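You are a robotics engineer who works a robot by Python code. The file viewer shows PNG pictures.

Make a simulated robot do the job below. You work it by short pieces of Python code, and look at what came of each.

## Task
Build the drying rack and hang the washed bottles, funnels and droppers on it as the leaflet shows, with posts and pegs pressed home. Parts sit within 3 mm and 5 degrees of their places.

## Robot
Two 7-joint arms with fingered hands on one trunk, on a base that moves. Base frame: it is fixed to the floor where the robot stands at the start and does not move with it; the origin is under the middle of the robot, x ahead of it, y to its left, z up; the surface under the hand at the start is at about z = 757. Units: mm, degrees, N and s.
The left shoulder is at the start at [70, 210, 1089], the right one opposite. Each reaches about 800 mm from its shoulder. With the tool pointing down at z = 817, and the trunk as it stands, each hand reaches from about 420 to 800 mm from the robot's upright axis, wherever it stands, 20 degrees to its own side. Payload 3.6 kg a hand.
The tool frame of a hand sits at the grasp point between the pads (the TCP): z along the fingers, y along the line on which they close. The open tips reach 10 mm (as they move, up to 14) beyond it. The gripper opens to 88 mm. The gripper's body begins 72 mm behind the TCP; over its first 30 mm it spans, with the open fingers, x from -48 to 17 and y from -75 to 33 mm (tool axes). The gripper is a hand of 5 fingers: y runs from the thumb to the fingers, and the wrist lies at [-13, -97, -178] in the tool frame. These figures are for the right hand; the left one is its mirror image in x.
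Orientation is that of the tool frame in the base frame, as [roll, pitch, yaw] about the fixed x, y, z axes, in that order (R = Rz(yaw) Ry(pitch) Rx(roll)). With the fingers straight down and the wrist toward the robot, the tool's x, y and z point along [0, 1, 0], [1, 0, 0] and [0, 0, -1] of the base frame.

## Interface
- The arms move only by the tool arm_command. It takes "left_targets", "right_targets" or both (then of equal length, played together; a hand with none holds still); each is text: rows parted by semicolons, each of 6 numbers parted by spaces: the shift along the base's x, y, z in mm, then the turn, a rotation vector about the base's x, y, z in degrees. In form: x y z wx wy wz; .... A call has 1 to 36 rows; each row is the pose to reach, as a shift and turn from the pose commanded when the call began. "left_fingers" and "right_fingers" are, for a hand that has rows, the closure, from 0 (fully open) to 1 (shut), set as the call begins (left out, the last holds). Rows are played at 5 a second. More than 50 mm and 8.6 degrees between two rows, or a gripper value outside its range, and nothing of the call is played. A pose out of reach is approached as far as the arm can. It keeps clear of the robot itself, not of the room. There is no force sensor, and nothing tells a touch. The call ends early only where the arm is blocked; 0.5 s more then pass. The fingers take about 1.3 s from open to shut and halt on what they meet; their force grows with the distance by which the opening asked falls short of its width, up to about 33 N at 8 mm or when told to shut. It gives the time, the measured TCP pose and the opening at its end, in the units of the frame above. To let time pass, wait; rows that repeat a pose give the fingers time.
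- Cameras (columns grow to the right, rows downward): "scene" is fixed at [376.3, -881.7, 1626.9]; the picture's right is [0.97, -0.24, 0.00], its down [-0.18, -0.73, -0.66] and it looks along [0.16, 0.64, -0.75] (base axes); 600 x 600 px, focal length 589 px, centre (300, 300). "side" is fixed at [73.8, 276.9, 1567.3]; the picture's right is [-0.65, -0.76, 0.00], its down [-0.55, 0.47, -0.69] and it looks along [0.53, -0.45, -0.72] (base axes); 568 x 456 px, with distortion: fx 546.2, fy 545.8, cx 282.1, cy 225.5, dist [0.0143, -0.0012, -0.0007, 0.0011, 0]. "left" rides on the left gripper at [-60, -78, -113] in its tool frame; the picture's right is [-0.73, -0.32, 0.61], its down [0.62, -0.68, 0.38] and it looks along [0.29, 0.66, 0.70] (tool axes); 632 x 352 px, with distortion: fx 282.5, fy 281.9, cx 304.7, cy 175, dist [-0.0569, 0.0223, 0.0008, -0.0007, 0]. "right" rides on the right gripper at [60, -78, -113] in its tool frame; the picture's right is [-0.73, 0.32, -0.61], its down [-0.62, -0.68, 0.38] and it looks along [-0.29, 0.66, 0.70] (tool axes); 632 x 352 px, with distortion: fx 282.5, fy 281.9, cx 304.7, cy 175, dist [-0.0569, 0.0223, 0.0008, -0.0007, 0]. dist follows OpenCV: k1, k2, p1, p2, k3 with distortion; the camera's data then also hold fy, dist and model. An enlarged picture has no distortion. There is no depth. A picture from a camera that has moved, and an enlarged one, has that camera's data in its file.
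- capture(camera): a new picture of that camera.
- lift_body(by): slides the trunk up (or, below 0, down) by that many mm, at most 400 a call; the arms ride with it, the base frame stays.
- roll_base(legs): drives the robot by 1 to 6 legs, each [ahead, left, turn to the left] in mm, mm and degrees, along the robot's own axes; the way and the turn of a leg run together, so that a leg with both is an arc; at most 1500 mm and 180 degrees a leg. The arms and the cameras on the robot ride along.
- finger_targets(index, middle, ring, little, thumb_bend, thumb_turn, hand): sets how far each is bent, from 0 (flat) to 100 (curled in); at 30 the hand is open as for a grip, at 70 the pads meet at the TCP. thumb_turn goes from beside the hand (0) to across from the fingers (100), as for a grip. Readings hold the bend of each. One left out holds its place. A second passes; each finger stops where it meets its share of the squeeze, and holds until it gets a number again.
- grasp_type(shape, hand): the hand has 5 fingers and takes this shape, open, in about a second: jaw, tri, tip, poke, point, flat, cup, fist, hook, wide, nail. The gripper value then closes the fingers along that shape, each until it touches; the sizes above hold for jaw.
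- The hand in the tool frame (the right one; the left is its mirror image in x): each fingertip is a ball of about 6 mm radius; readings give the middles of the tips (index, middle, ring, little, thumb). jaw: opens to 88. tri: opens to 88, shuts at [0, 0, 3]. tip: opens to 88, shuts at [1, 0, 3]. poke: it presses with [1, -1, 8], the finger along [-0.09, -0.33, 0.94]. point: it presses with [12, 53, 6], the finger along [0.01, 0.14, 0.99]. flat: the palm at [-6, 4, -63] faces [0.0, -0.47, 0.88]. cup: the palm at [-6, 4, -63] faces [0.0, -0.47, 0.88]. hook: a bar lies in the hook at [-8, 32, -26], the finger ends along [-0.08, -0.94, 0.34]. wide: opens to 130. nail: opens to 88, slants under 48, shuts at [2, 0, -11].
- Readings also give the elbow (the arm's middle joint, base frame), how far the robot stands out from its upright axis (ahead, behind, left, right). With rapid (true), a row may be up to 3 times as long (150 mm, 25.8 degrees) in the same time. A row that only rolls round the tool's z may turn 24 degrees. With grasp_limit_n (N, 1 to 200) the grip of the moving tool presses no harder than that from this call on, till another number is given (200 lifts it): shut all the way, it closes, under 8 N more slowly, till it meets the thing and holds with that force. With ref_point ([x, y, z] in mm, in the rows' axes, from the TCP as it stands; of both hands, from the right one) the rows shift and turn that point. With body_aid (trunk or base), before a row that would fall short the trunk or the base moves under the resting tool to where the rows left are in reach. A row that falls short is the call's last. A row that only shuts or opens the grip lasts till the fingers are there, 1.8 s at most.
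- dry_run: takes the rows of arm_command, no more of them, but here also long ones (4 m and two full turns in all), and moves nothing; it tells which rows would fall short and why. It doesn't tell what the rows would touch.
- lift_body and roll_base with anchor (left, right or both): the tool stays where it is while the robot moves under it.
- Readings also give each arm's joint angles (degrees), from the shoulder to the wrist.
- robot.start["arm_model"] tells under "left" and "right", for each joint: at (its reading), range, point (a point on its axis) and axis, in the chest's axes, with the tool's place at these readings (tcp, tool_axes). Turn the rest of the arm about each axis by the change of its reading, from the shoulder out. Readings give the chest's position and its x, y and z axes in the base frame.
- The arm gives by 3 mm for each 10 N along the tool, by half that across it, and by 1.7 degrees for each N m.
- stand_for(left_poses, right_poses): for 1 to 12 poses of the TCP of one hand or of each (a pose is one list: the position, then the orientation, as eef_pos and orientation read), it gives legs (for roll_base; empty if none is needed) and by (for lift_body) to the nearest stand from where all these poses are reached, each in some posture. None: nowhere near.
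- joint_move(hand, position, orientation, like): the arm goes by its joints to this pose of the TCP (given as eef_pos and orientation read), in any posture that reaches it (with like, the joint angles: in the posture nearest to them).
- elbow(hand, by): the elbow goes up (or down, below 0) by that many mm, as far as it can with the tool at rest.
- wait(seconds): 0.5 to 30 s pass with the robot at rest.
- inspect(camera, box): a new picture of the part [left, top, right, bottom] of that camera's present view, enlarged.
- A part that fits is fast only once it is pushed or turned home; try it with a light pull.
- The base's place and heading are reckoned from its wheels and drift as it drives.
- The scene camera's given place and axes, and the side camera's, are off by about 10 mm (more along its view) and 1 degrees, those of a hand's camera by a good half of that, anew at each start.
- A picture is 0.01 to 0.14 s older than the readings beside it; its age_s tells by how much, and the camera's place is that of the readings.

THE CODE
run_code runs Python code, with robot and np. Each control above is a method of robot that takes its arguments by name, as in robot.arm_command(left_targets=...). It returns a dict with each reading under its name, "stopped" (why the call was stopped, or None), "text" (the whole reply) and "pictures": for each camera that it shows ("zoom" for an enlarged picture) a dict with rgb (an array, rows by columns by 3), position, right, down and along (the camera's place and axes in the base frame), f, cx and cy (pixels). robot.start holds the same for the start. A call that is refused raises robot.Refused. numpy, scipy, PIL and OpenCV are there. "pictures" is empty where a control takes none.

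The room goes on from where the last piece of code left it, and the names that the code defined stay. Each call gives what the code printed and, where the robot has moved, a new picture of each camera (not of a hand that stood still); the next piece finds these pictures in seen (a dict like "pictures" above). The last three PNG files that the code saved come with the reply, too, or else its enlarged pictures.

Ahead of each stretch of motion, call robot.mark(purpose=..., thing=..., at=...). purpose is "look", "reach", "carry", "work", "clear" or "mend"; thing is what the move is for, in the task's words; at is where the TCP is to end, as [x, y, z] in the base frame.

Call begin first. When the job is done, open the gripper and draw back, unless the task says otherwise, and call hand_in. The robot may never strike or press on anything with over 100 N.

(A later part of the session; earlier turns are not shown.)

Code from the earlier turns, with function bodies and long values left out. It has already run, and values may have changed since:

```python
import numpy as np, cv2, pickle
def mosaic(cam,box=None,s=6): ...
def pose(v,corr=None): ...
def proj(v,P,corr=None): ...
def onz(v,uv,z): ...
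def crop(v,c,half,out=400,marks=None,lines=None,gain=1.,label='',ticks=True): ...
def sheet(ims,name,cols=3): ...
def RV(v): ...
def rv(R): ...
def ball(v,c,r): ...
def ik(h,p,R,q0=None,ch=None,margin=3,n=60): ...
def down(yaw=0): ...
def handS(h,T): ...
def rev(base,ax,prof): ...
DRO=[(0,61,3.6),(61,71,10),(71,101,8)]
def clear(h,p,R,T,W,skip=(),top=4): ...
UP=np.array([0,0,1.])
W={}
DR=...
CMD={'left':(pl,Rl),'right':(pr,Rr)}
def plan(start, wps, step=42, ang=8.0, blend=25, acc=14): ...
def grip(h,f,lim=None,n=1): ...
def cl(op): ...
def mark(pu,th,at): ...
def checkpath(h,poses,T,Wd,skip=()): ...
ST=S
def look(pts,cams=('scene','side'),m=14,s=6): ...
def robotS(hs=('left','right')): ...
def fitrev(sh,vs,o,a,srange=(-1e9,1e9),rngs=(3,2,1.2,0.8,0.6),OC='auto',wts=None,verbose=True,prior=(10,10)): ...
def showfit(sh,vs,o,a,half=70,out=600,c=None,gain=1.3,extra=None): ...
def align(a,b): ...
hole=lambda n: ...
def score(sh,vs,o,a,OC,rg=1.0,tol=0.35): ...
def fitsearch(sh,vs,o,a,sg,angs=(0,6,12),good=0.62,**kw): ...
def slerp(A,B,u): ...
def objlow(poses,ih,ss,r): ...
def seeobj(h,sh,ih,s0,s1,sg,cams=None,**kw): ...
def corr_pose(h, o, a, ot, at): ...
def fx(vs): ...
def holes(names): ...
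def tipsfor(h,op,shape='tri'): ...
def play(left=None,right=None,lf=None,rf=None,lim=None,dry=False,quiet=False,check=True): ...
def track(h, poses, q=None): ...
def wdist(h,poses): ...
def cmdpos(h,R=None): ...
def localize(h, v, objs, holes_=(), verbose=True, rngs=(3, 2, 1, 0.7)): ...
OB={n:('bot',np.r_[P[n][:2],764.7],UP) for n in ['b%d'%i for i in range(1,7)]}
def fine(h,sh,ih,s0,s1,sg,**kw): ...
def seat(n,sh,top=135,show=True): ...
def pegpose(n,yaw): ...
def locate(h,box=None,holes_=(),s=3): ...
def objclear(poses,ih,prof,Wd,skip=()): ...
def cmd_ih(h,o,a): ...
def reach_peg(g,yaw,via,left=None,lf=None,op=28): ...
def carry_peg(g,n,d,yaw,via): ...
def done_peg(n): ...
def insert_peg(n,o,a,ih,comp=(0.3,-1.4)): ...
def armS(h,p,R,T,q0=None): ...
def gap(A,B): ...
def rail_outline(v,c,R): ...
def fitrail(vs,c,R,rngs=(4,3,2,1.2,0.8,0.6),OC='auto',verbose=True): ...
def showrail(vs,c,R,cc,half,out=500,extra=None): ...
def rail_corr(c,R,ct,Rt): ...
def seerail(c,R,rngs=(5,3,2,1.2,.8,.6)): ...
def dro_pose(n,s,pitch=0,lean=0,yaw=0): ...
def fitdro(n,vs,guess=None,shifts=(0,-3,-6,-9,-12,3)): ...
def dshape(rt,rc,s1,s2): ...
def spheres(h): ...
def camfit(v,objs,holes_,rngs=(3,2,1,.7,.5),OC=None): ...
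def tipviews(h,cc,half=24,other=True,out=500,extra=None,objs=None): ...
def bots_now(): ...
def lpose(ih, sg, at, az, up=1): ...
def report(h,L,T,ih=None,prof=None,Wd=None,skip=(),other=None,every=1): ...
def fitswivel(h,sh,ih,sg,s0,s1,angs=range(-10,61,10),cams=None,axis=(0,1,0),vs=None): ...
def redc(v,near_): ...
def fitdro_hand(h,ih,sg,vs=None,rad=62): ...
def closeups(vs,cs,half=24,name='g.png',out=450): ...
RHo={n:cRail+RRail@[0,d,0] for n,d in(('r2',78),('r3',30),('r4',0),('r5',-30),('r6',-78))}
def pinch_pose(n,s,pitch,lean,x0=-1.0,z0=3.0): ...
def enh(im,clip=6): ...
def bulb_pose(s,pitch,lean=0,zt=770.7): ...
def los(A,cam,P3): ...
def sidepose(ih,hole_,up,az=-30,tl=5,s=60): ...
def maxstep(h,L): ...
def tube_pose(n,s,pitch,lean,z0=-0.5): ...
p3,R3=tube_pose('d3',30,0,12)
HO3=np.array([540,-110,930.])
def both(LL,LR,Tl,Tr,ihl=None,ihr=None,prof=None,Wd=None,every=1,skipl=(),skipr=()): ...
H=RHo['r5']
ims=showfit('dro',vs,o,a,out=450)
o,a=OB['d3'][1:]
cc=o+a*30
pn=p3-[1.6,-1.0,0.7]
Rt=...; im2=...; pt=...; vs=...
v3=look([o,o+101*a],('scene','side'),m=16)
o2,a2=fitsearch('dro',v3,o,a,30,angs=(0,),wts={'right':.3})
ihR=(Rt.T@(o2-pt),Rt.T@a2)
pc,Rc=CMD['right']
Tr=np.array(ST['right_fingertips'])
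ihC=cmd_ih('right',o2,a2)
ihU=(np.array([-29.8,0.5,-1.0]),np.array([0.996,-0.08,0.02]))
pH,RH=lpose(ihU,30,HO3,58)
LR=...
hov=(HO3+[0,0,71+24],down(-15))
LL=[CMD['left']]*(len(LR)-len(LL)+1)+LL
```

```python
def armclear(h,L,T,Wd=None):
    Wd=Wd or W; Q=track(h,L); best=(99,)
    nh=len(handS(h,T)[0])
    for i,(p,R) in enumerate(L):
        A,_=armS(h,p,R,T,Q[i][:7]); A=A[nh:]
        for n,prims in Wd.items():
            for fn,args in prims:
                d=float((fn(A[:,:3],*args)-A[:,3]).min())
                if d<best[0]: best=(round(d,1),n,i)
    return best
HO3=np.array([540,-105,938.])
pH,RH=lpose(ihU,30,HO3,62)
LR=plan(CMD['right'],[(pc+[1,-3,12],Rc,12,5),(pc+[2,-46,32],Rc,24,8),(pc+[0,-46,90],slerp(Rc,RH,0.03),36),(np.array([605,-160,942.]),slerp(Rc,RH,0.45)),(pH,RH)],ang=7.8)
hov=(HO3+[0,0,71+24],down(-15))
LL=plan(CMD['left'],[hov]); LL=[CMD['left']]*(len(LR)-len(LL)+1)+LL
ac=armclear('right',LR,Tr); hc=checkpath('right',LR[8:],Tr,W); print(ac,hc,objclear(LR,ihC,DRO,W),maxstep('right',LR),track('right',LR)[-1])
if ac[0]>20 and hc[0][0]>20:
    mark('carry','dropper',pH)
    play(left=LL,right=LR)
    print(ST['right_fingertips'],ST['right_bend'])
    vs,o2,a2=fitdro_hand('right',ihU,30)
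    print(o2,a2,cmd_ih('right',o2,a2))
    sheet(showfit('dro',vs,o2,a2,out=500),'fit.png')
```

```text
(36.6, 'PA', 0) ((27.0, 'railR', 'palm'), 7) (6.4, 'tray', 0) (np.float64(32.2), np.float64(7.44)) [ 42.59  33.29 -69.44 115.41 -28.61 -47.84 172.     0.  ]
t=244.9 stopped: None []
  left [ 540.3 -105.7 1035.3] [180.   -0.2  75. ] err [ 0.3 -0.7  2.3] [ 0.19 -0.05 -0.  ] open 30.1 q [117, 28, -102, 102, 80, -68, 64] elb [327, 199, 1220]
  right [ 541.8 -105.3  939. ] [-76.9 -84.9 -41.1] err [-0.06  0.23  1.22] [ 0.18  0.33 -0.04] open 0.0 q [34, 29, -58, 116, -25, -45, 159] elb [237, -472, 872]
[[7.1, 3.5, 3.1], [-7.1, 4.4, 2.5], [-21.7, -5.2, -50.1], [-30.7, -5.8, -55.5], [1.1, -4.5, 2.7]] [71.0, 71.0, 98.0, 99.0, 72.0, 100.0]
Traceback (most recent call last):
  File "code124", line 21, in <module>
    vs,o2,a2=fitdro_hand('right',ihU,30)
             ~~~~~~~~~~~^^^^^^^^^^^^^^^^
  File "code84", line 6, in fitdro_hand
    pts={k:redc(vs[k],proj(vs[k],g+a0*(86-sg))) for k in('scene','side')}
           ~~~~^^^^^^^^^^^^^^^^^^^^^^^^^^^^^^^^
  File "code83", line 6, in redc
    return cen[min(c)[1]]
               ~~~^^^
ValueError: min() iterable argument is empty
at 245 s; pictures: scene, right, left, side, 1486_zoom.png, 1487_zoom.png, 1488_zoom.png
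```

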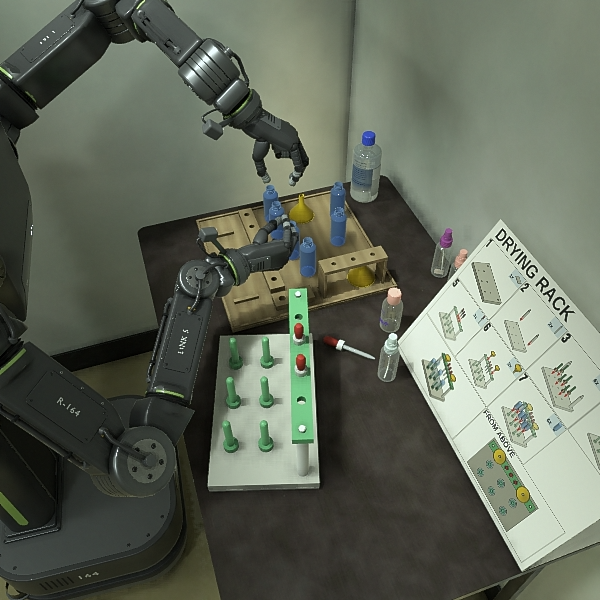

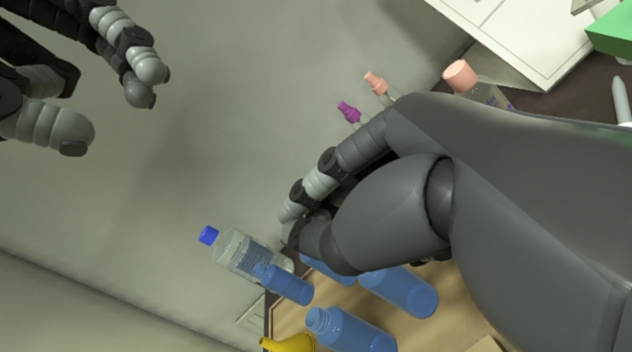

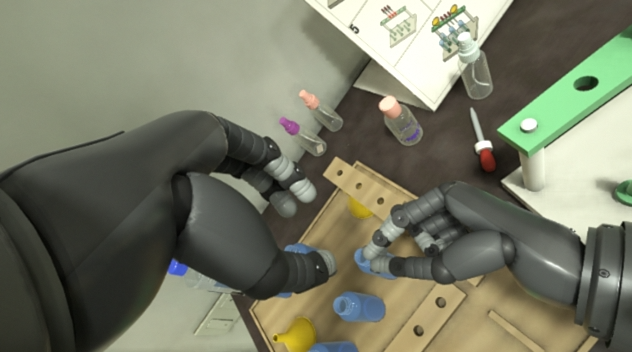

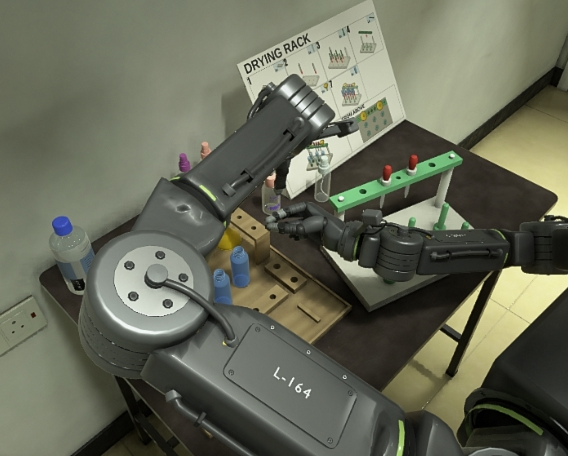

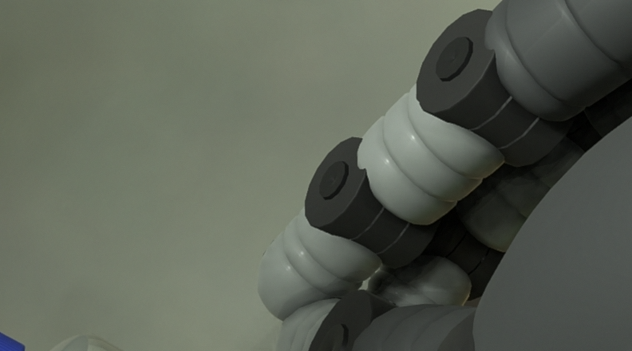

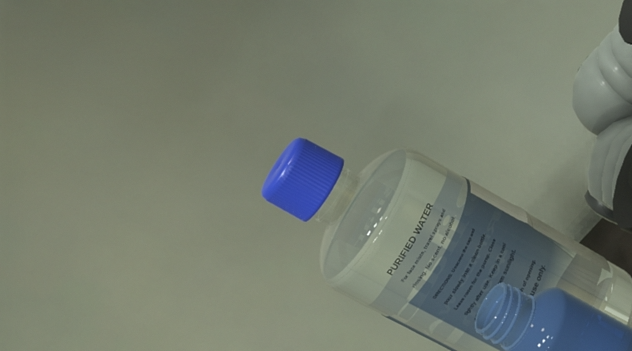

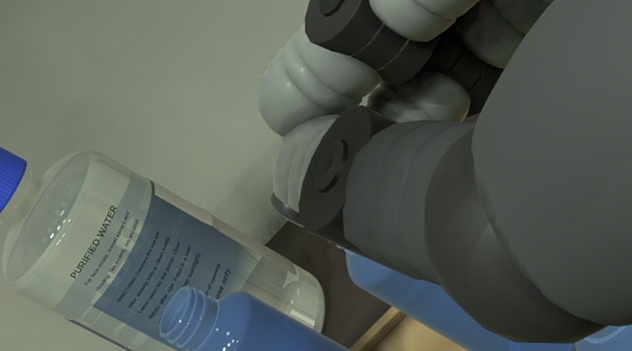

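```python
c=np.array([600,-315,766.])
vs=look([c+[75,60,0],c-[75,60,0],c+[75,-60,0],c+[-75,60,0]],('scene','side','left'),m=12)
pts={k:redc(vs[k],proj(vs[k],c+[-30,20,0])) for k in('scene','left')}
bs=[onz(vs[k],pts[k],766) for k in pts]; print(bs)
b=bs[0]; best=None; OC=robotS()
for az in range(110,170,4):
    a=np.array([np.cos(np.radians(az)),np.sin(np.radians(az)),0]); o=b-a*86
    oo,aa=fitrev('dro',vs,o,a,OC=OC,rngs=(4,2.5,1.5,1,.7),verbose=False,wts={'left':.3},prior=(10,4)); s=score('dro',vs,oo,aa,OC)
    if best is None or s>best[0]: best=(s,oo,aa)
o,a=fitsearch('dro',vs,best[1],best[2],60,angs=(0,),wts={'left':.3}); print(o,o+101*a,np.degrees(np.arctan2(a[1],a[0])))
DR['d3']=(o,o+101*a); W['d3']=rev(o,a,DRO); OB['d3']=('dro',o,a)
ims=showfit('dro',vs,o,a,out=500)
v=mosaic('scene',[360,275,420,395],6); t=np.linspace(0,2*np.pi,40); ring=lambda C,r:np.array(C)+r*np.c_[np.cos(t),np.sin(t),0*t]
print(W['spray'][0][1],W['spray'][1][1])
for n in('violet','spray'):
    b0,b1,r_=W[n][0][1]; ims.append(crop(v,proj(v,b0+[0,0,45]),260,500,lines=[proj(v,ring(b0,r_)),proj(v,ring(W[n][1][1][1],W[n][1][1][2]))]))
sheet(ims,'fit.png')
```

```text
[array([ 591.65, -260.95,  766.  ]), array([ 592.55, -262.38,  766.  ])]
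fit o [ 655.77 -318.18  765.98] a [-0.7484, 0.6632, -0.0019] tilt 89.89 sd [0.07 0.09 0.17 0.12 0.18] {'scene': (161, 0.99), 'left': (151, 0.77)}
 score 0.99
[ 655.77 -318.18  765.98] [ 580.18 -251.19  765.79] 138.4528157368191
(array([ 667.66, -352.87,  757.  ]), array([ 667.66, -352.87,  837.  ]), 16) (array([ 667.66, -352.87,  837.  ]), array([ 667.66, -352.87,  869.  ]), 11)
at 245 s; pictures: fit.png
```

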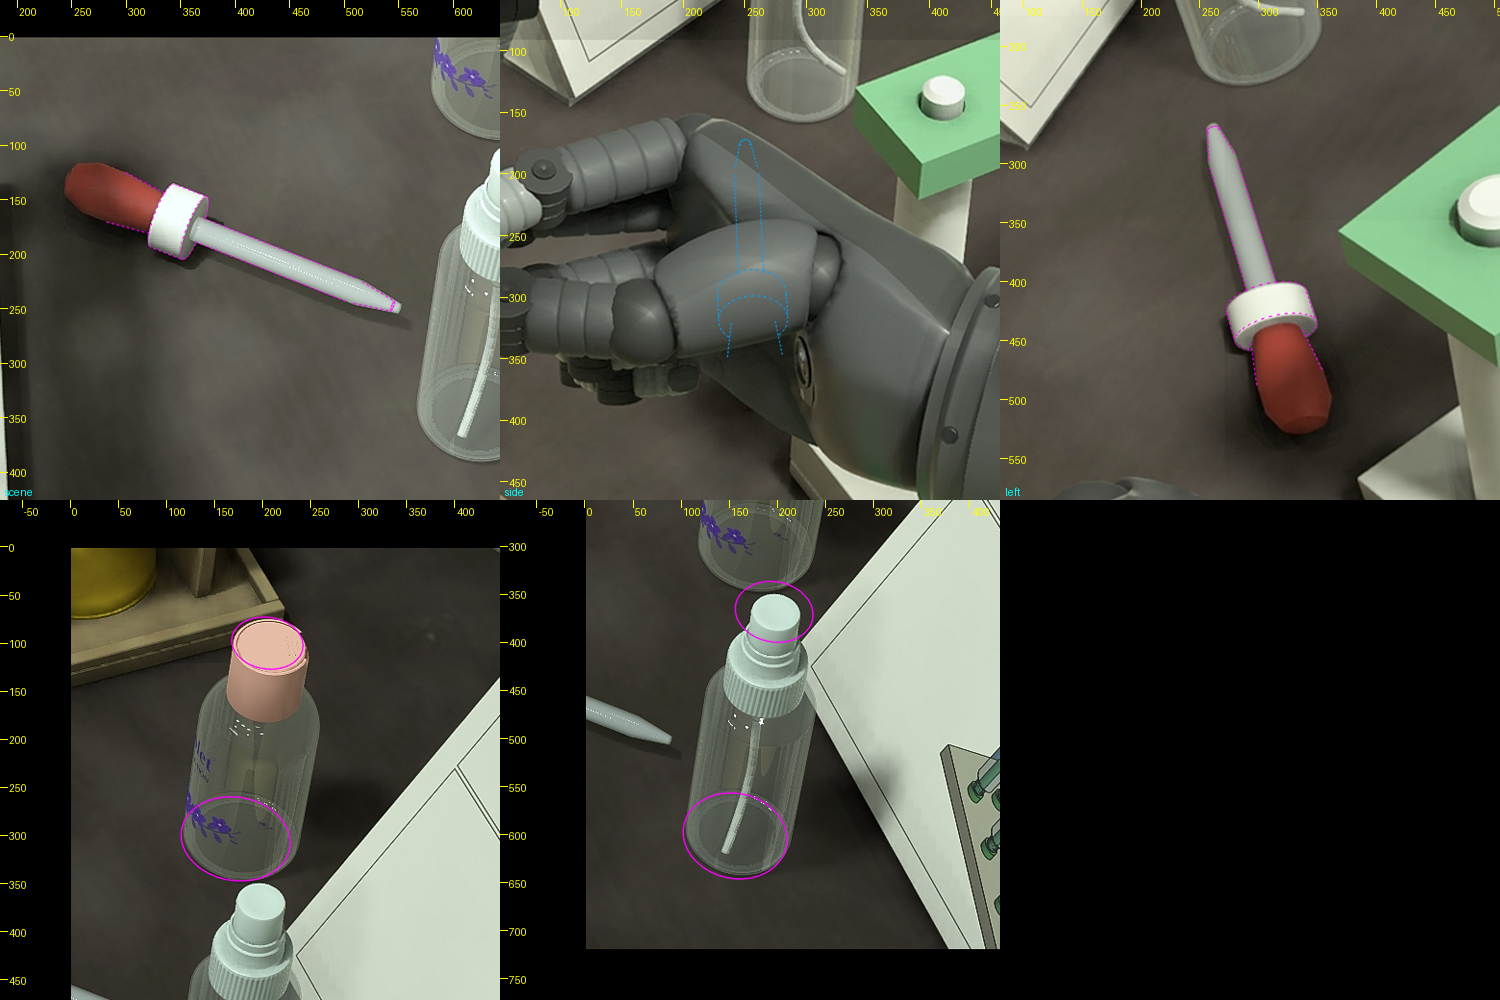

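```python
o,a=OB['d3'][1:]; ah=np.array([a[0],a[1],0]); ah/=np.linalg.norm(ah); ch=np.array(ST['chest position'])
def gp(s,sign,pitch,lean=0,yaw=0,zt=763.3):
    # sign=+1: tool x toward the bulb end; pitch>0: tool z leans toward the tip
    x=RV([0,0,yaw])@ah*sign; y=np.cross(-UP,x); R=np.array([x,y,np.cross(x,y)]).T
    R=R@RV([0,-pitch*sign,0])@RV([lean,0,0]); g=o+a*s; g[2]=zt+7.5*abs(np.sin(np.radians(pitch)))+10*abs(np.sin(np.radians(lean)))
    return g-R@[0,0,3.2],R
res=[]
for h,sign,q0 in(('right',1,[100,30,-110,75,80,-40,20]),('left',-1,[95,10,-135,45,-10,20,120]),('left',1,[40,0,-60,70,30,-50,140]),('right',-1,[100,10,-130,50,20,-20,170])):
  T=tipsfor(h,25)
  for s in(65,84):
    for pitch in(-40,-30,-20,-10,0,10,20,30,45,60):
      best=None
      for lean in(-8,0,8):
        for yaw in(-20,0,20):
          p,R=gp(s,sign,pitch,lean,yaw); c=clear(h,p,R,T,W,skip=('d3','table'))[0]; wd=wdist(h,[(p,R)])[0]; sc=min(c[0],15)-max(0,wd-590)*0.5-abs(yaw)*0.1-abs(lean)*.1
          if best is None or sc>best[0]: best=(round(sc,1),c,lean,yaw,wd)
      if best[0]>-8:
          p,R=gp(s,sign,pitch,best[2],best[3]); q,e=ik(h,p,R,q0,ch); print(h,sign,'s',s,'pitch',pitch,best[1:],np.round(q),round(float(e),1))
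```

```text
right 1 s 65 pitch -30 ((-5.7, 'spray', 'palm'), -8, 0, np.float64(567.0)) [ 67.  33. -83.  50. 134. -54. -44.] 0.1
right 1 s 65 pitch -20 ((-3.7, 'spray', 'flange'), 8, 0, np.float64(570.0)) [ 77.  27. -95.  48. 123. -59. -36.] 0.0
right 1 s 65 pitch -10 ((-4.6, 'railR', 'camera'), 8, 20, np.float64(572.0)) [ 78.  25. -96.  47. 120. -63. -54.] 0.0
right 1 s 65 pitch 60 ((-4.6, 'tray', 'camera'), 8, -20, np.float64(485.0)) [  93.    5. -139.   83.   37.  -78.   63.] 0.0
right 1 s 84 pitch -40 ((3.4, 'railR', 'camera'), 8, -20, np.float64(561.0)) [ 70.  33. -89.  53. 133. -54. -21.] 0.2
right 1 s 84 pitch -30 ((-6.7, 'railR', 'camera'), 0, 0, np.float64(566.0)) [ 71.  31. -89.  50. 131. -58. -39.] 0.0
right 1 s 84 pitch -20 ((2.0, 'spray', 'flange'), 8, 20, np.float64(589.0)) [ 76.  18. -94.  34. 126. -74. -57.] 0.1
right 1 s 84 pitch 45 ((0.2, 'railR', 'flange'), 8, -20, np.float64(465.0)) [  93.   15. -129.   90.   38.  -72.   60.] 0.1
right 1 s 84 pitch 60 ((-0.8, 'tray', 'camera'), 8, -20, np.float64(478.0)) [  96.    0. -144.   86.   42.  -77.   68.] 0.1
left -1 s 65 pitch 10 ((22.7, 'railR', 'flange'), 8, 20, np.float64(627.0)) [  77.  -20. -128.    5.  -27.   63.   85.] 41.9
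left -1 s 65 pitch 20 ((19.4, 'railR', 'flange'), 0, 20, np.float64(601.0)) [  77.  -19. -121.   12.  -25.   55.   73.] 0.2
left -1 s 65 pitch 30 ((12.3, 'PA', 'palm'), -8, 20, np.float64(585.0)) [  77.   -5. -109.   37.  -27.   40.   63.] 0.0
left -1 s 65 pitch 45 ((0.1, 'PA', 'index'), 0, 0, np.float64(582.0)) [  73.   -2. -100.   39.  -34.   43.   40.] 0.1
left -1 s 84 pitch 10 ((13.5, 'plate', 'index'), 0, 20, np.float64(612.0)) [  81.  -15. -123.   22.  -23.   57.   82.] 11.4
left -1 s 84 pitch 20 ((9.0, 'PA', 'index'), -8, 20, np.float64(591.0)) [  79.   -7. -114.   32.  -24.   50.   70.] 0.0
left -1 s 84 pitch 30 ((-3.0, 'PA', 'index'), 0, 0, np.float64(593.0)) [  78.   -8. -111.   29.  -29.   55.   52.] 0.1
left -1 s 84 pitch 45 ((-6.1, 'PA', 'middle'), 0, 0, np.float64(565.0)) [  74.    4. -101.   50.  -36.   38.   44.] 0.0
left 1 s 65 pitch 60 ((1.3, 'railR', 'camera'), 0, -20, np.float64(516.0)) [ 45.   4. -72.  73. -16. -46. 140.] 0.1
left 1 s 84 pitch 45 ((-1.9, 'PA', 'thenar'), -8, -20, np.float64(506.0)) [ 51.   2. -80.  76.  -7. -67. 134.] 0.0
left 1 s 84 pitch 60 ((-0.2, 'plate', 'thumb'), 8, 0, np.float64(504.0)) [ 43.   2. -73.  77. -19. -62. 149.] 0.0
right -1 s 65 pitch -10 ((13.6, 'violet', 'camera'), 8, 20, np.float64(611.0)) [  95.    3. -144.   48.  124.  -78.  142.] 32.2
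right -1 s 65 pitch 0 ((19.2, 'railR', 'flange'), 8, 20, np.float64(584.0)) [  95.    1. -144.   49.  118.  -78.  149.] 12.2
right -1 s 65 pitch 10 ((6.4, 'PA', 'palm'), 0, 20, np.float64(579.0)) [  96.   -1. -144.   55.  107.  -78.  163.] 19.8
right -1 s 65 pitch 20 ((2.2, 'PA', 'palm'), 0, 0, np.float64(600.0)) [  93.   -1. -144.   46.  114.  -78.  169.] 55.7
right -1 s 65 pitch 30 ((-0.4, 'plate', 'little'), 0, 0, np.float64(591.0)) [  90.   -3. -144.   41.  109.  -78.  169.] 74.1
right -1 s 84 pitch -10 ((15.1, 'violet', 'camera'), 8, 20, np.float64(600.0)) [  96.    2. -144.   51.  124.  -78.  144.] 28.5
right -1 s 84 pitch 0 ((2.0, 'PA', 'palm'), 8, 20, np.float64(573.0)) [  96.   -0. -144.   52.  119.  -78.  152.] 9.3
right -1 s 84 pitch 10 ((0.7, 'PA', 'palm'), 0, 0, np.float64(602.0)) [  96.    0. -144.   52.  120.  -78.  169.] 47.0
right -1 s 84 pitch 20 ((-3.3, 'PA', 'ring'), 0, 0, np.float64(591.0)) [  94.   -2. -144.   49.  115.  -78.  169.] 60.8
right -1 s 84 pitch 30 ((-5.3, 'PA', 'middle'), 0, 0, np.float64(583.0)) [  91.   -3. -144.   44.  111.  -78.  169.] 81.5
at 245 s; pictures: none, as the robot has not moved
```

```python
T=tipsfor('left',30); res=[]
for pitch in(10,15,20,25,30):
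  for lean in(-10,-5,0,5):
    for yaw in(0,6,12,18):
        p,R=gp(65,-1,pitch,lean,yaw); c=clear('left',p,R,T,W,skip=('d3','table'))[:2]; wd=wdist('left',[(p,R)])[0]
        if c[0][0]>4 and wd<603: res.append((yaw,pitch,lean,c,wd))
for x in sorted(res,key=lambda x:x[:3]): print(x)
print(ST['trunk travel left (down, up)'],ST['chest position'])
SL,nl=handS('left',tipsfor('left',15)); SR,nr=handS('right',tipsfor('right',28))
def handgap(pl,Rl,pr,Rr,Tl,Tr):
    A,na=handS('left',Tl); B,nb=handS('right',Tr); a_=pl+A[:,:3]@Rl.T; b_=pr+B[:,:3]@Rr.T
    D=np.linalg.norm(a_[:,None]-b_[None],axis=2)-A[:,None,3]-B[None,:,3]; d={}
    for i,j in zip(*np.where(D<25)):
        k=(na[i],nb[j]); d[k]=min(d.get(k,99),round(float(D[i,j]),1))
    return sorted(d.items(),key=lambda x:x[1])[:4]
p,R=gp(65,-1,22,0,0); ih=(R.T@(o-p),R.T@a); print(ih)
HOc=np.array([520,-135,915.])
pl,Rl=lpose(ih,65,HOc,-65)
for yaw in(-20,0,20,40,60,80):
    print(yaw,handgap(pl,Rl,HOc+[0,0,19+3],down(yaw),tipsfor('left',15),tipsfor('right',26)))
```

```text
(0, 30, 5, [(8.5, 'PA', 'palm'), (12.6, 'plate', 'index')], np.float64(600.0))
(6, 30, 0, [(10.7, 'PA', 'palm'), (15.0, 'plate', 'index')], np.float64(599.0))
(6, 30, 5, [(8.7, 'PA', 'palm'), (14.3, 'railR', 'flange')], np.float64(590.0))
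(12, 25, 0, [(16.2, 'PA', 'palm'), (19.3, 'plate', 'index')], np.float64(601.0))
(12, 25, 5, [(11.4, 'railR', 'flange'), (14.7, 'PA', 'palm')], np.float64(594.0))
(12, 30, -5, [(12.4, 'PA', 'palm'), (14.8, 'stand', 'flange')], np.float64(596.0))
(12, 30, 0, [(10.4, 'PA', 'palm'), (17.0, 'plate', 'index')], np.float64(588.0))
(12, 30, 5, [(8.3, 'railR', 'flange'), (8.7, 'PA', 'palm')], np.float64(581.0))
(18, 20, 5, [(11.6, 'railR', 'flange'), (21.0, 'PA', 'palm')], np.float64(600.0))
(18, 25, -5, [(17.5, 'PA', 'palm'), (20.7, 'stand', 'flange')], np.float64(596.0))
(18, 25, 0, [(16.1, 'PA', 'palm'), (16.5, 'railR', 'flange')], np.float64(591.0))
(18, 25, 5, [(5.8, 'railR', 'flange'), (14.2, 'PA', 'palm')], np.float64(586.0))
(18, 30, -10, [(7.5, 'stand', 'flange'), (13.6, 'PA', 'palm')], np.float64(592.0))
(18, 30, -5, [(11.6, 'PA', 'palm'), (18.1, 'stand', 'flange')], np.float64(584.0))
(18, 30, 0, [(10.0, 'PA', 'palm'), (13.7, 'railR', 'flange')], np.float64(578.0))
[-633.0, 307.0] [2.9, -131.1, 1095.2]
(array([60.22, -0.  , 27.67]), array([-0.93, -0.  , -0.37]))
-20 [((np.str_('thumb'), np.str_('thumbtip')), 0.4), ((np.str_('thumbtip'), np.str_('thumbtip')), 0.4), ((np.str_('indextip'), np.str_('indextip')), 0.9), ((np.str_('index'), np.str_('indextip')), 3.7)]
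0 [((np.str_('indextip'), np.str_('indextip')), -2.5), ((np.str_('index'), np.str_('indextip')), -2.3), ((np.str_('thumbtip'), np.str_('thumbtip')), 1.2), ((np.str_('thumb'), np.str_('thumbtip')), 1.9)]
20 [((np.str_('index'), np.str_('indextip')), -6.4), ((np.str_('indextip'), np.str_('indextip')), -6.4), ((np.str_('indextip'), np.str_('middletip')), 1.3), ((np.str_('thumbtip'), np.str_('thumbtip')), 4.1)]
40 [((np.str_('index'), np.str_('indextip')), -6.4), ((np.str_('indextip'), np.str_('indextip')), -4.2), ((np.str_('indextip'), np.str_('middletip')), -2.0), ((np.str_('index'), np.str_('middletip')), -1.2)]
60 [((np.str_('index'), np.str_('middletip')), -5.8), ((np.str_('indextip'), np.str_('middletip')), -5.8), ((np.str_('index'), np.str_('indextip')), -1.5), ((np.str_('index'), np.str_('index')), 0.6)]
80 [((np.str_('index'), np.str_('middletip')), -6.6), ((np.str_('indextip'), np.str_('middletip')), -4.7), ((np.str_('index'), np.str_('middle')), -2.8), ((np.str_('index'), np.str_('indextip')), 5.1)]
at 245 s; pictures: none, as the robot has not moved
```

```python
pC,RC=gp(65,-1,28,1,11); print(clear('left',pC,RC,tipsfor('left',32),W,skip=('table',))[:5],wdist('left',[(pC,RC)]))
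p,R=gp(65,-1,28,0,0); ih=(R.T@(o-p),R.T@a)
for az in(-65,-50):
  pl,Rl=lpose(ih,65,HOc,az); q,e=ik('left',pl,Rl,[2,11,-27,111,-13,-8,120],ch); print('az',az,np.round(q),round(float(e),1))
  for rel in(15,25,35,45,55,125,140):
    yaw=az+rel; q,e=ik('right',HOc+[0,0,25],down(yaw),[120,22,-110,100,80,-64,72],ch)
    print('  ',yaw,[(k[0][:9],k[1][:9],v) for k,v in handgap(pl,Rl,HOc+[0,0,22+3],down(yaw),tipsfor('left',15),tipsfor('right',24))][:3],np.round(q),round(float(e),1))
pl,Rl=CMD['left']; pr,Rr=CMD['right']
RW=(np.array([420,-400,1040.]),down(-5))
LR=plan(CMD['right'],[(np.array([500,-200,1010.]),slerp(Rr,RW[1],0.4)),RW],ang=7.8)
LL=[CMD['left']]*3+plan(CMD['left'],[(np.array([610,-190,990.]),slerp(Rl,RC,0.75)),(pC+[12,10,130],RC,42,20),(pC+[2,2,22],RC,26)],ang=7.8)
both(LL,LR,tipsfor('left',32),tipsfor('right',26),every=1)
print(armclear('right',LR,tipsfor('right',26)),armclear('left',LL+[(pC,RC)],tipsfor('left',32)))
play(left=LL+[(pC,RC)],right=LR,dry=True)
```

```text
[(5.6, 'd3', 'thumbtip'), (12.4, 'PA', 'palm'), (17.3, 'plate', 'index'), (19.3, 'railR', 'flange')] [593.]
az -65 [ 28.  26. -44. 125.   6. -65. 108.] 0.0
   -50 [('thumb', 'thumbtip', 5.7), ('thumbtip', 'thumbtip', 6.3), ('indextip', 'indextip', 6.6)] [ 126.   -4. -129.   90.  101.  -78.  130.] 0.0
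   -40 [('thumb', 'thumbtip', 3.7), ('thumbtip', 'thumbtip', 4.2), ('indextip', 'indextip', 5.2)] [ 123.    1. -125.   94.   92.  -78.  125.] 0.0
   -30 [('thumb', 'thumbtip', 2.5), ('thumbtip', 'thumbtip', 2.6), ('indextip', 'indextip', 4.1)] [ 120.    7. -120.   99.   83.  -78.  119.] 0.0
   -20 [('thumb', 'thumbtip', 1.9), ('thumbtip', 'thumbtip', 1.9), ('indextip', 'indextip', 2.2)] [ 116.   12. -115.  102.   76.  -78.  112.] 0.0
   -10 [('indextip', 'indextip', 0.6), ('index', 'indextip', 1.0), ('thumb', 'thumbtip', 2.1)] [ 116.   15. -115.  105.   72.  -72.  104.] 0.2
   60 [('index', 'middletip', -3.5), ('indextip', 'middletip', -3.5), ('index', 'indextip', -0.3)] [ 106.   31. -107.  100.   97.  -43.    8.] 0.0
   75 [('index', 'middletip', -5.0), ('indextip', 'middletip', -3.3), ('index', 'middle', -1.9)] [ 101.   31. -101.   94.  110.  -48.  -18.] 0.1
az -50 [ 18.   8. -38. 126. -17. -75. 103.] 0.0
   -35 [('thumb', 'thumbtip', 5.7), ('thumbtip', 'thumbtip', 6.3), ('indextip', 'indextip', 6.6)] [ 122.    4. -122.   97.   87.  -78.  123.] 0.1
   -25 [('thumb', 'thumbtip', 3.7), ('thumbtip', 'thumbtip', 4.2), ('indextip', 'indextip', 5.2)] [ 118.    9. -118.  100.   79.  -78.  116.] 0.0
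   -15 [('thumb', 'thumbtip', 2.5), ('thumbtip', 'thumbtip', 2.6), ('indextip', 'indextip', 4.1)] [ 116.   13. -115.  104.   74.  -75.  108.] 0.0
   -5 [('thumb', 'thumbtip', 1.9), ('thumbtip', 'thumbtip', 1.9), ('indextip', 'indextip', 2.2)] [ 116.   17. -115.  106.   71.  -69.  100.] 0.0
   5 [('indextip', 'indextip', 0.6), ('index', 'indextip', 1.0), ('thumb', 'thumbtip', 2.1)] [ 116.   20. -115.  108.   69.  -64.   90.] 0.0
   75 [('index', 'middletip', -3.5), ('indextip', 'middletip', -3.5), ('index', 'indextip', -0.3)] [ 101.   31. -101.   94.  110.  -48.  -18.] 0.1
   90 [('index', 'middletip', -5.0), ('indextip', 'middletip', -3.3), ('index', 'middle', -1.9)] [ 96.  29. -95.  87. 118. -58. -39.] 0.0
 0 L[ 540. -105. 1033.] (99, '', '') R[ 540. -110.  941.] (44.3, 'railR', 'palm') gap 69.0 elbL y198
 1 L[ 540. -105. 1033.] (99, '', '') R[ 535. -121.  949.] (33.8, 'railR', 'palm') gap 61.4 elbL y198
 2 L[ 540. -105. 1033.] (99, '', '') R[ 528. -138.  963.] (32.7, 'railR', 'palm') gap 53.4 elbL y198
 3 L[ 542. -107. 1032.] (99, '', '') R[ 519. -157.  977.] (50.2, 'railR', 'little') gap 50.8 elbL y198
 4 L[ 545. -111. 1030.] (99, '', '') R[ 511. -176.  992.] (67.0, 'PA', 'little') gap 54.5 elbL y198
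 5 L[ 551. -118. 1026.] (99, '', '') R[ 502. -196. 1006.] (83.7, 'PA', 'little') gap 61.4 elbL y197
 6 L[ 557. -126. 1022.] (99, '', '') R[ 492. -221. 1013.] (87.6, 'd1R', 'little') gap 78.0 elbL y196
 7 L[ 564. -134. 1018.] (99, '', '') R[ 481. -248. 1017.] (84.1, 'd1R', 'little') gap 100.7 elbL y194
 8 L[ 570. -142. 1014.] (99, '', '') R[ 470. -275. 1021.] (85.8, 'd1R', 'middletip') gap 122.0 elbL y191
 9 L[ 577. -150. 1010.] (99, '', '') R[ 459. -302. 1025.] (78.4, 'd1R', 'middletip') gap 141.8 elbL y187
10 L[ 583. -158. 1006.] (99, '', '') R[ 448. -329. 1029.] (79.5, 'd1R', 'middletip') gap 161.3 elbL y182
11 L[ 590. -166. 1002.] (99, '', '') R[ 438. -356. 1033.] (88.7, 'd1R', 'middletip') gap 181.8 elbL y175
12 L[ 597. -174.  998.] (99, '', '') R[ 428. -380. 1037.] (91.2, 'd2R', 'middletip') gap 198.4 elbL y167
13 L[ 603. -182.  994.] (99, '', '') R[ 422. -394. 1039.] (94.4, 'd2R', 'middletip') gap 207.9 elbL y156
14 L[ 609. -191.  988.] (92.4, 'railR', 'indextip') R[ 420. -400. 1040.] (96.2, 'd2R', 'middletip') gap 208.8 elbL y142
15 L[ 612. -210.  966.] (71.5, 'railR', 'indextip') R[ 420. -400. 1040.] (96.2, 'd2R', 'middletip') gap 198.8 elbL y121
16 L[ 614. -230.  941.] (53.6, 'railR', 'indextip') R[ 420. -400. 1040.] (96.2, 'd2R', 'middletip') gap 189.7 elbL y94
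17 L[ 616. -251.  916.] (42.8, 'railR', 'index') R[ 420. -400. 1040.] (96.2, 'd2R', 'middletip') gap 184.8 elbL y62
18 L[ 617. -263.  895.] (33.2, 'railR', 'index') R[ 420. -400. 1040.] (96.2, 'd2R', 'middletip') gap 185.5 elbL y38
19 L[ 615. -266.  871.] (22.1, 'railR', 'index') R[ 420. -400. 1040.] (96.2, 'd2R', 'middletip') gap 192.7 elbL y34
20 L[ 613. -268.  846.] (12.3, 'railR', 'palm') R[ 420. -400. 1040.] (96.2, 'd2R', 'middletip') gap 203.4 elbL y30
21 L[ 611. -270.  821.] (10.4, 'railR', 'palm') R[ 420. -400. 1040.] (96.2, 'd2R', 'middletip') gap 215.6 elbL y24
22 L[ 609. -272.  800.] (14.4, 'PA', 'palm') R[ 420. -400. 1040.] (96.2, 'd2R', 'middletip') gap 226.2 elbL y17
23 L[ 608. -272.  792.] (11.0, 'd3', 'indextip') R[ 420. -400. 1040.] (96.2, 'd2R', 'middletip') gap 230.8 elbL y14
steps (np.float64(32.8), np.float64(7.54)) (np.float64(29.5), np.float64(7.67)) ik 0.2 0.2 wd 423.0 279.0
24 rows; ['every row is in reach']
(47.4, 'h2', 0) (51.8, 'stand', 24)
25 rows; ['every row is in reach']
at 245 s; pictures: scene, side
```

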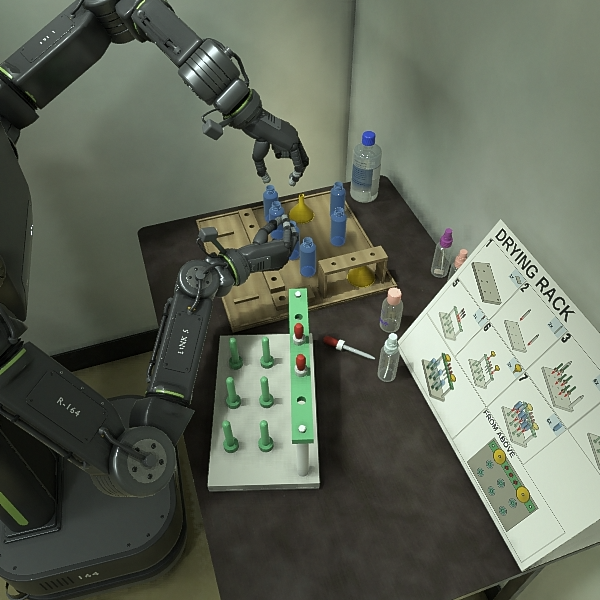

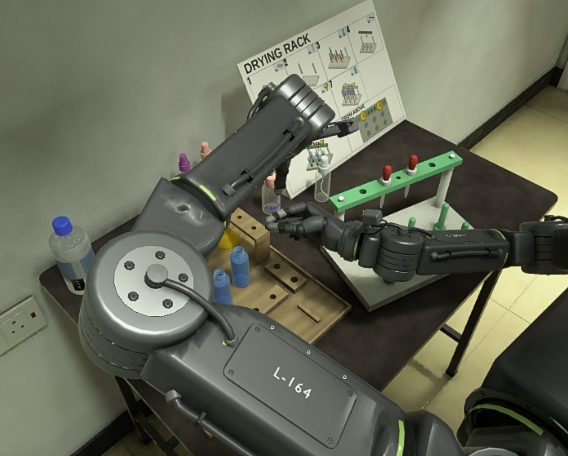

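```python
LL=[CMD['left']]*3+plan(CMD['left'],[(np.array([615,-185,990.]),slerp(Rl,RC,0.75)),(pC+[22,16,130],RC,42,20),(pC+[10,7,55],RC,26,10),(pC+[3,3,24],RC,18)],ang=7.8)
print([checkpath('left',[x],tipsfor('left',32),W,('d3',))[0] for x in LL[-7:]],maxstep('left',LL))
mark('mend','dropper',pC)
play(left=LL,right=LR,lf=cl(32),rf=cl(26))
print(ST['left_fingertips'])
cc=o+a*65
v3=look([o,o+101*a,cc+[0,0,40]],('scene','side'),m=20)
w,pt,Rt=localize('left',mosaic('left',[212,0,632,352],4),[OB[k] for k in('PA','h4','h1','h5')]+[OB['d3']],['s1','s2']); v3['left']=w
o2,a2=fitsearch('dro',v3,o,a,65,angs=(0,),wts={'left':.2}); print(o2+65*a2-cc,a2)
def tipims(h,vs,pt,Rt,cc,half=30,out=450,extra=None):
    T=pt+np.array(ST[h+'_fingertips'])@Rt.T; ims=[]
    for k,v in vs.items():
        pp,RR,f_=pose(v); z=(cc-pp)@RR[:,2]
        ims.append(crop(v,proj(v,cc),half*f_/z,out,lines=[ball(v,t,6) for t in T[[0,1,4]]]+(extra(v) if extra else []),gain=1.6,label=k,ticks=False))
    return ims
sheet(tipims('left',v3,pt,Rt,cc+[0,0,12],36)+showfit('dro',v3,o2,a2,out=450),'fit.png',cols=3)
```

```text
[(47.2, 'railR', 'index'), (37.9, 'railR', 'index'), (24.7, 'railR', 'index'), (16.5, 'railR', 'palm'), (14.3, 'railR', 'palm'), (16.0, 'railR', 'palm'), (14.6, 'PA', 'palm')] (np.float64(33.3), np.float64(7.67))
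t=251.2 stopped: None []
  left [ 606.7 -270.7  793.8] [-179.1  -28.1  -30.4] err [-2.1   0.65 -0.02] [-0.13 -0.04  0.1 ] open 31.1 q [73, -5, -83, 38, 110, -53, -102] elb [360, 24, 1010]
  right [ 419.1 -398.7 1039.6] [-179.9   -0.3   84.6] err [-0.9  1.3 -0.4] [ 0.31  0.07 -0.4 ] open 24.8 q [139, 75, -115, 135, 81, -81, 64] elb [145, -636, 1167]
[[-7.1, 21.0, 4.7], [7.1, 22.3, 3.3], [21.3, -6.1, -46.2], [30.9, -7.1, -51.8], [0.2, -21.4, 2.4]]
loc [ 2.32 -1.41 -0.27  0.01  0.12 -0.39] n 213 inl 0.96 true-cmd [ 0.22 -0.76 -0.29]
fit o [ 655.52 -318.84  766.89] a [-0.7494, 0.6621, -0.0014] tilt 89.92 sd [0.08 0.1  0.18 0.1  0.17] {'scene': (107, 0.96), 'side': (102, 0.93), 'left': (53, 0.53)}
 score 0.82
[-0.31 -0.74  0.94] [-0.75  0.66 -0.  ]
at 251 s; pictures: scene, right, left, side, fit.png
```

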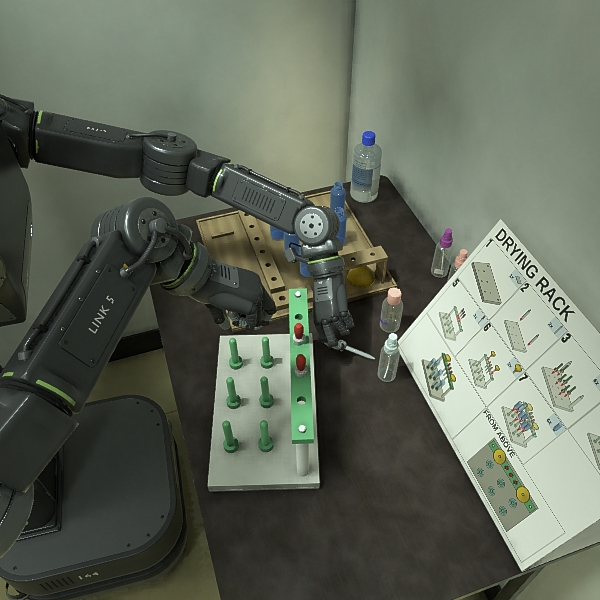

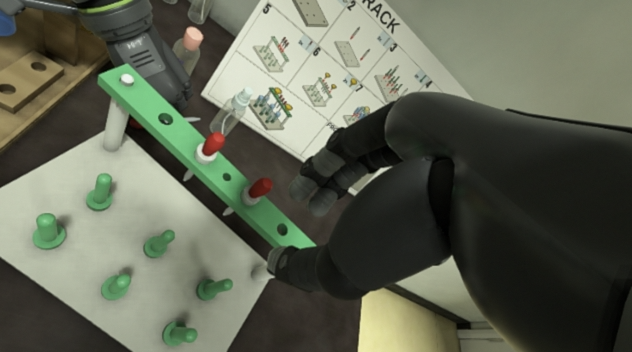

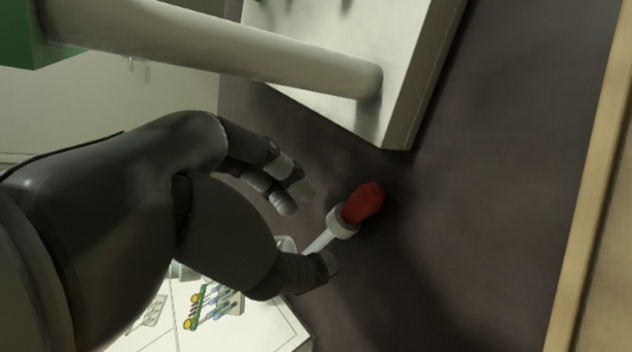

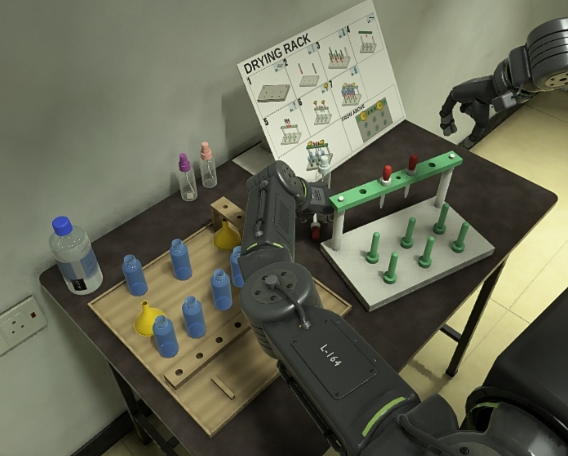

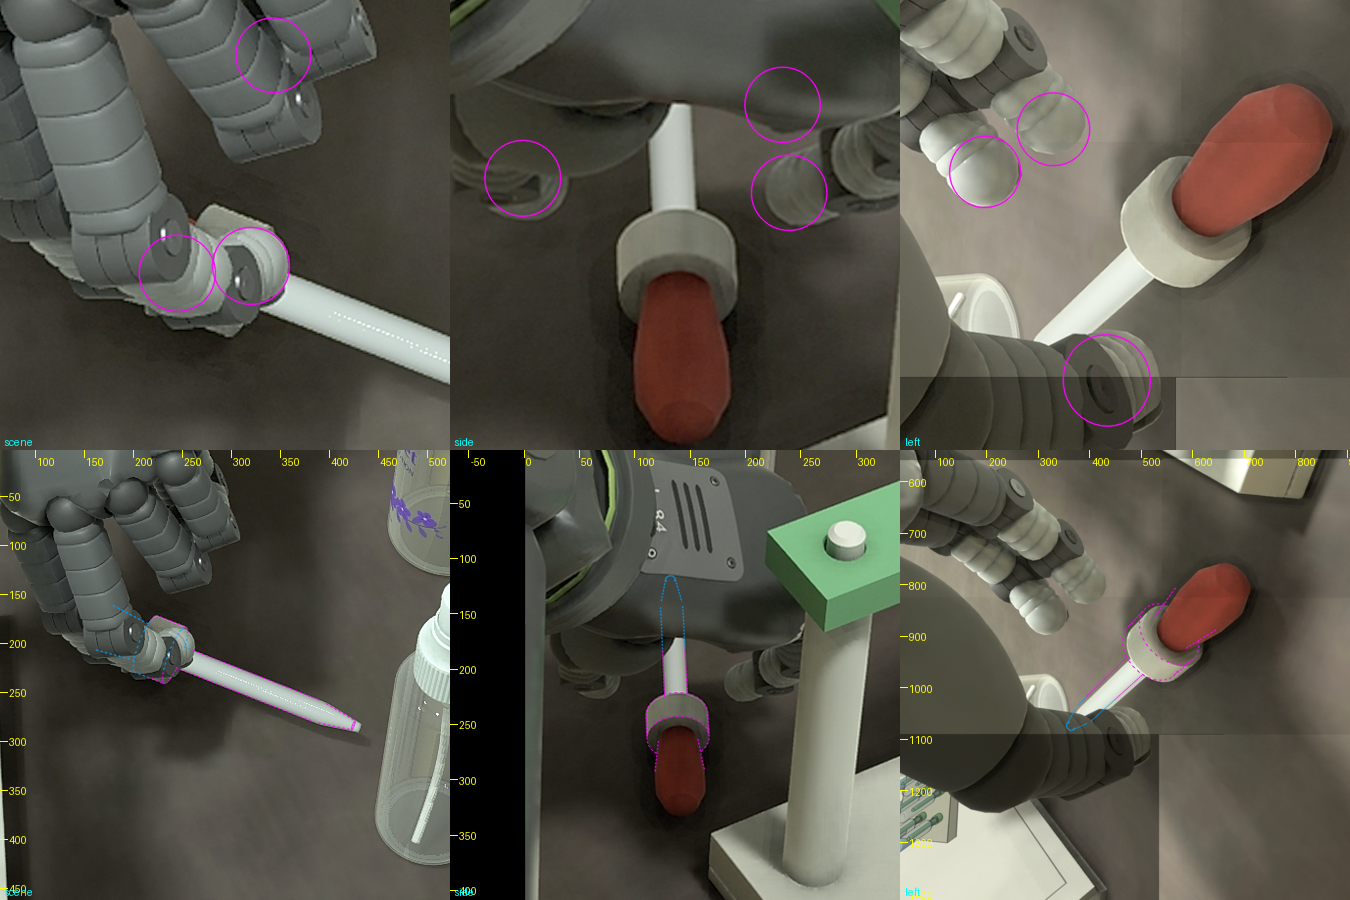

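```python
o,a=o2,a2; DR['d3']=(o,o+101*a)
pn=pC+[0.3,0.0,0.2]
ih0=(RC.T@(o-pC),None); p,R=gp(65,-1,28,0,0); ih0=(R.T@(o-p),R.T@a); ih0=(np.array([0,0,3.0])-65*ih0[1],ih0[1]); print(ih0)
Wd=dict(W); Wd.pop('d3'); Tt=tipsfor('left',16)
for HOc,az in(([540,-130,925.],-55),([540,-130,925.],-70),([560,-150,945.],-60)):
    pH,RH=lpose(ih0,65,HOc,az)
    L=plan((pn,RC),[(pn+[4,4,25],RC,16),(pn+[14,16,90],RC,34),(np.array([600,-200,915.]),slerp(RC,RH,0.35)),(pH,RH)],ang=7.8)
    L=[(pn,RC)]+L
    print(HOc,az,len(L),checkpath('left',L[2:],Tt,Wd),objclear(L[2:],ih0,DRO,Wd),armclear('left',L,Tt,Wd))
    print(track('left',L).round(0)[::4],track('left',L)[-1].round(0)); play(left=L,dry=True)
```

```text
(array([57.44, -0.1 , 33.43]), array([-0.88,  0.  , -0.47]))
[540, -130, 925.0] -55 28 ((13.5, 'railR', 'palm'), 1) (20.7, 'plate', 0) (51.9, 'stand', 0)
[[  70.   -9.  -82.   29.  111.  -54. -109.    0.]
 [  78.   -3.  -82.   39.  111.  -58.  -99.    0.]
 [  76.   13.  -79.   62.  114.  -45.  -73.    0.]
 [  75.   26.  -83.   81.  111.  -23.  -39.    0.]
 [ 103.   26. -129.   98.  131.   22.   -7.    0.]
 [ 106.   28. -132.  111.  160.   44.   -8.    0.]
 [ 112.   23. -143.  119.  164.   59.   24.   31.]] [   6.  -23.  -16.  123.  164.   66. -118.   11.]
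28 rows; ['every row is in reach']
[540, -130, 925.0] -70 27 ((13.5, 'railR', 'palm'), 1) (20.5, 'plate', 0) (51.9, 'stand', 0)
[[  70.   -9.  -82.   29.  111.  -54. -109.    0.]
 [  78.   -3.  -82.   39.  111.  -58. -100.    0.]
 [  77.   11.  -79.   59.  115.  -49.  -74.    0.]
 [  75.   25.  -80.   77.  116.  -32.  -43.    0.]
 [  93.   32. -111.   93.  108.    3.    7.    0.]
 [ 109.   28. -136.  108.  148.   31.    8.    0.]
 [ 118.   22. -147.  118.  164.   47.   30.    5.]] [ 118.   23. -147.  119.  164.   48.   34.   13.]
27 rows; ['every row is in reach']
[560, -150, 945.0] -60 28 ((13.5, 'railR', 'palm'), 1) (20.5, 'plate', 0) (51.9, 'stand', 0)
[[  70.   -9.  -82.   29.  111.  -54. -109.    0.]
 [  78.   -3.  -82.   39.  111.  -58. -100.    0.]
 [  76.   12.  -79.   60.  114.  -46.  -74.    0.]
 [  75.   25.  -82.   79.  113.  -27.  -42.    0.]
 [ 103.   26. -126.   94.  121.   16.    2.    0.]
 [ 110.   24. -135.  107.  157.   37.   -1.    0.]
 [ 118.   17. -147.  114.  164.   51.   32.   26.]] [ 117.   19. -147.  116.  164.   52.   41.   45.]
28 rows; ['every row is in reach']
at 251 s; pictures: scene, side
```

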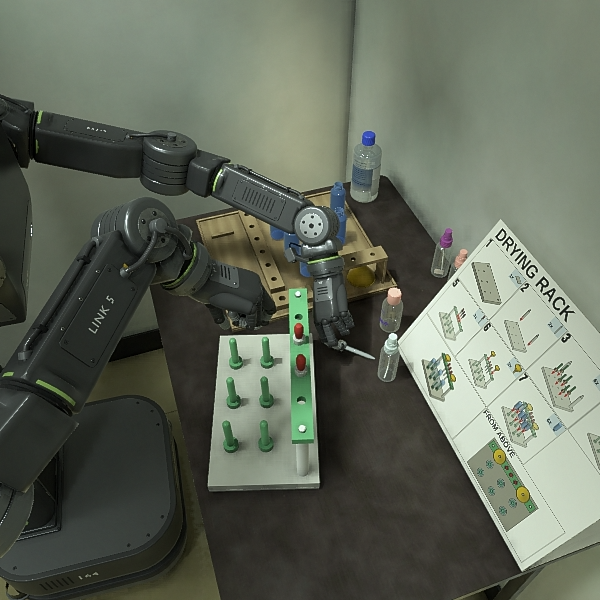

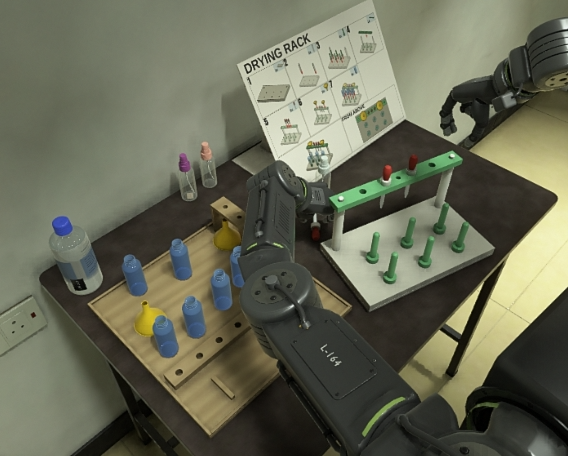

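```python
RNG=np.array(robot.start['arm_model']['right']['range']); RNGL=np.array(robot.start['arm_model']['left']['range'])
def marg(h,Q):
    r_=RNG if h=='right' else RNGL; Q=np.atleast_2d(Q)[:,:7]; return np.minimum(Q-r_[:,0],r_[:,1]-Q).min(0)
pl0,Rl0=lpose(ih0,65,[0,0,0],-55); Rr0=down(-17); pr0=np.array([0,0,25.])
res=[]; HOc=np.array([545,-110,925.])
for el in(35,50,65,80):
  for azm in(180,205,230,255):
    a_=np.array([np.cos(np.radians(el))*np.cos(np.radians(azm)),np.cos(np.radians(el))*np.sin(np.radians(azm)),np.sin(np.radians(el))])
    for roll in(-20,0,20,40):
        G=align(UP,a_)@RV([0,0,roll]); pl_,Rl_=HOc+G@pl0,G@Rl0; pr_,Rr_=HOc+G@pr0,G@Rr0
        turn=np.linalg.norm(rv(Rl_@RC.T))
        L=[(pn+[14,16,90],RC)]+[(pn+[14,16,90]+(pl_-pn-[14,16,90])*t,slerp(RC,Rl_,t)) for t in np.linspace(0.1,1,10)]
        Q=track('left',L); M=[(CMD['right'][0]+(pr_-CMD['right'][0])*t,slerp(CMD['right'][1],Rr_,t)) for t in np.linspace(.2,1,5)]; Qr=track('right',M)
        res.append((min(marg('left',Q[3:]).min(),marg('right',Qr[-1]).min(),20)-Q[:,7].max()-Qr[:,7].max(),el,azm,roll,round(turn),Q[-1,:7].round(0),Qr[-1,:7].round(0),wdist('left',L[-1:])[0],wdist('right',M[-1:])[0]))
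res.sort(key=lambda x:-x[0])
for x in res[:16]: print(round(x[0]),*x[1:])
```

```text
12 50 230 40 164 [  7. -10. -38.  99.  80.  61. -50.] [  94.   39. -110.  121.   -0.  -47.  116.] 433.0 345.0
11 65 255 -20 135 [ 50.  36. -57. 121.  20. -67.  95.] [ 112.   19. -112.  103.   71.  -70.  135.] 346.0 417.0
5 65 255 0 147 [ 21.   8. -35. 123. -17. -76.  77.] [ 111.   24. -112.  109.   59.  -60.  124.] 336.0 394.0
5 65 205 20 162 [ 27.  19. -59. 116. 129.  76. -47.] [ 110.   21. -116.  117.   33.  -71.  118.] 367.0 360.0
3 50 255 -20 127 [ 55.  33. -62. 121.  16. -77.  87.] [ 108.   28. -111.  111.   59.  -59.  146.] 346.0 385.0
3 50 255 0 138 [ 23.   8. -40. 122. -25. -77.  68.] [ 104.   33. -111.  116.   42.  -52.  137.] 341.0 368.0
3 35 230 0 126 [ -4. -20. -15. 119. -12. -23.  14.] [  92.   32. -112.  124.    1.  -75.  157.] 352.0 331.0
3 50 230 -20 122 [ 26.  24. -37. 123.   1. -57.  65.] [ 106.   22. -112.  117.   41.  -78.  159.] 336.0 361.0
3 65 180 20 168 [ -1. -10. -27. 115. 119.  36. -63.] [ 112.   13. -117.  115.   38.  -78.  114.] 370.0 372.0
3 65 230 -20 132 [ 30.  29. -39. 122.  11. -57.  79.] [ 111.   15. -112.  108.   60.  -78.  145.] 341.0 400.0
2 35 255 0 130 [ 25.   8. -45. 120. -33. -78.  61.] [  93.   41. -106.  119.   22.  -46.  149.] 348.0 355.0
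1 35 230 -20 113 [ 21.  19. -36. 124.  -8. -54.  51.] [  97.   28. -111.  123.   19.  -80.  170.] 334.0 337.0
1 50 205 0 138 [ 24.  29. -53. 117. 128.  48. -54.] [ 122.    4. -134.  120.   33.  -80.  165.] 363.0 350.0
0 50 180 0 145 [ -1.  -3. -18. 111. 147.   5. -88.] [ 130.  -15. -140.  114.   51.  -81.  163.] 387.0 376.0
0 65 230 40 174 [ 17.  -3. -48. 104. 106.  81. -56.] [ 105.   33. -113.  117.   30.  -45.   99.] 412.0 364.0
0 80 230 20 170 [ 22.   7. -44. 120. 143.  80. -69.] [ 113.   20. -114.  107.   60.  -61.  100.] 350.0 404.0
at 251 s; pictures: none, as the robot has not moved
```

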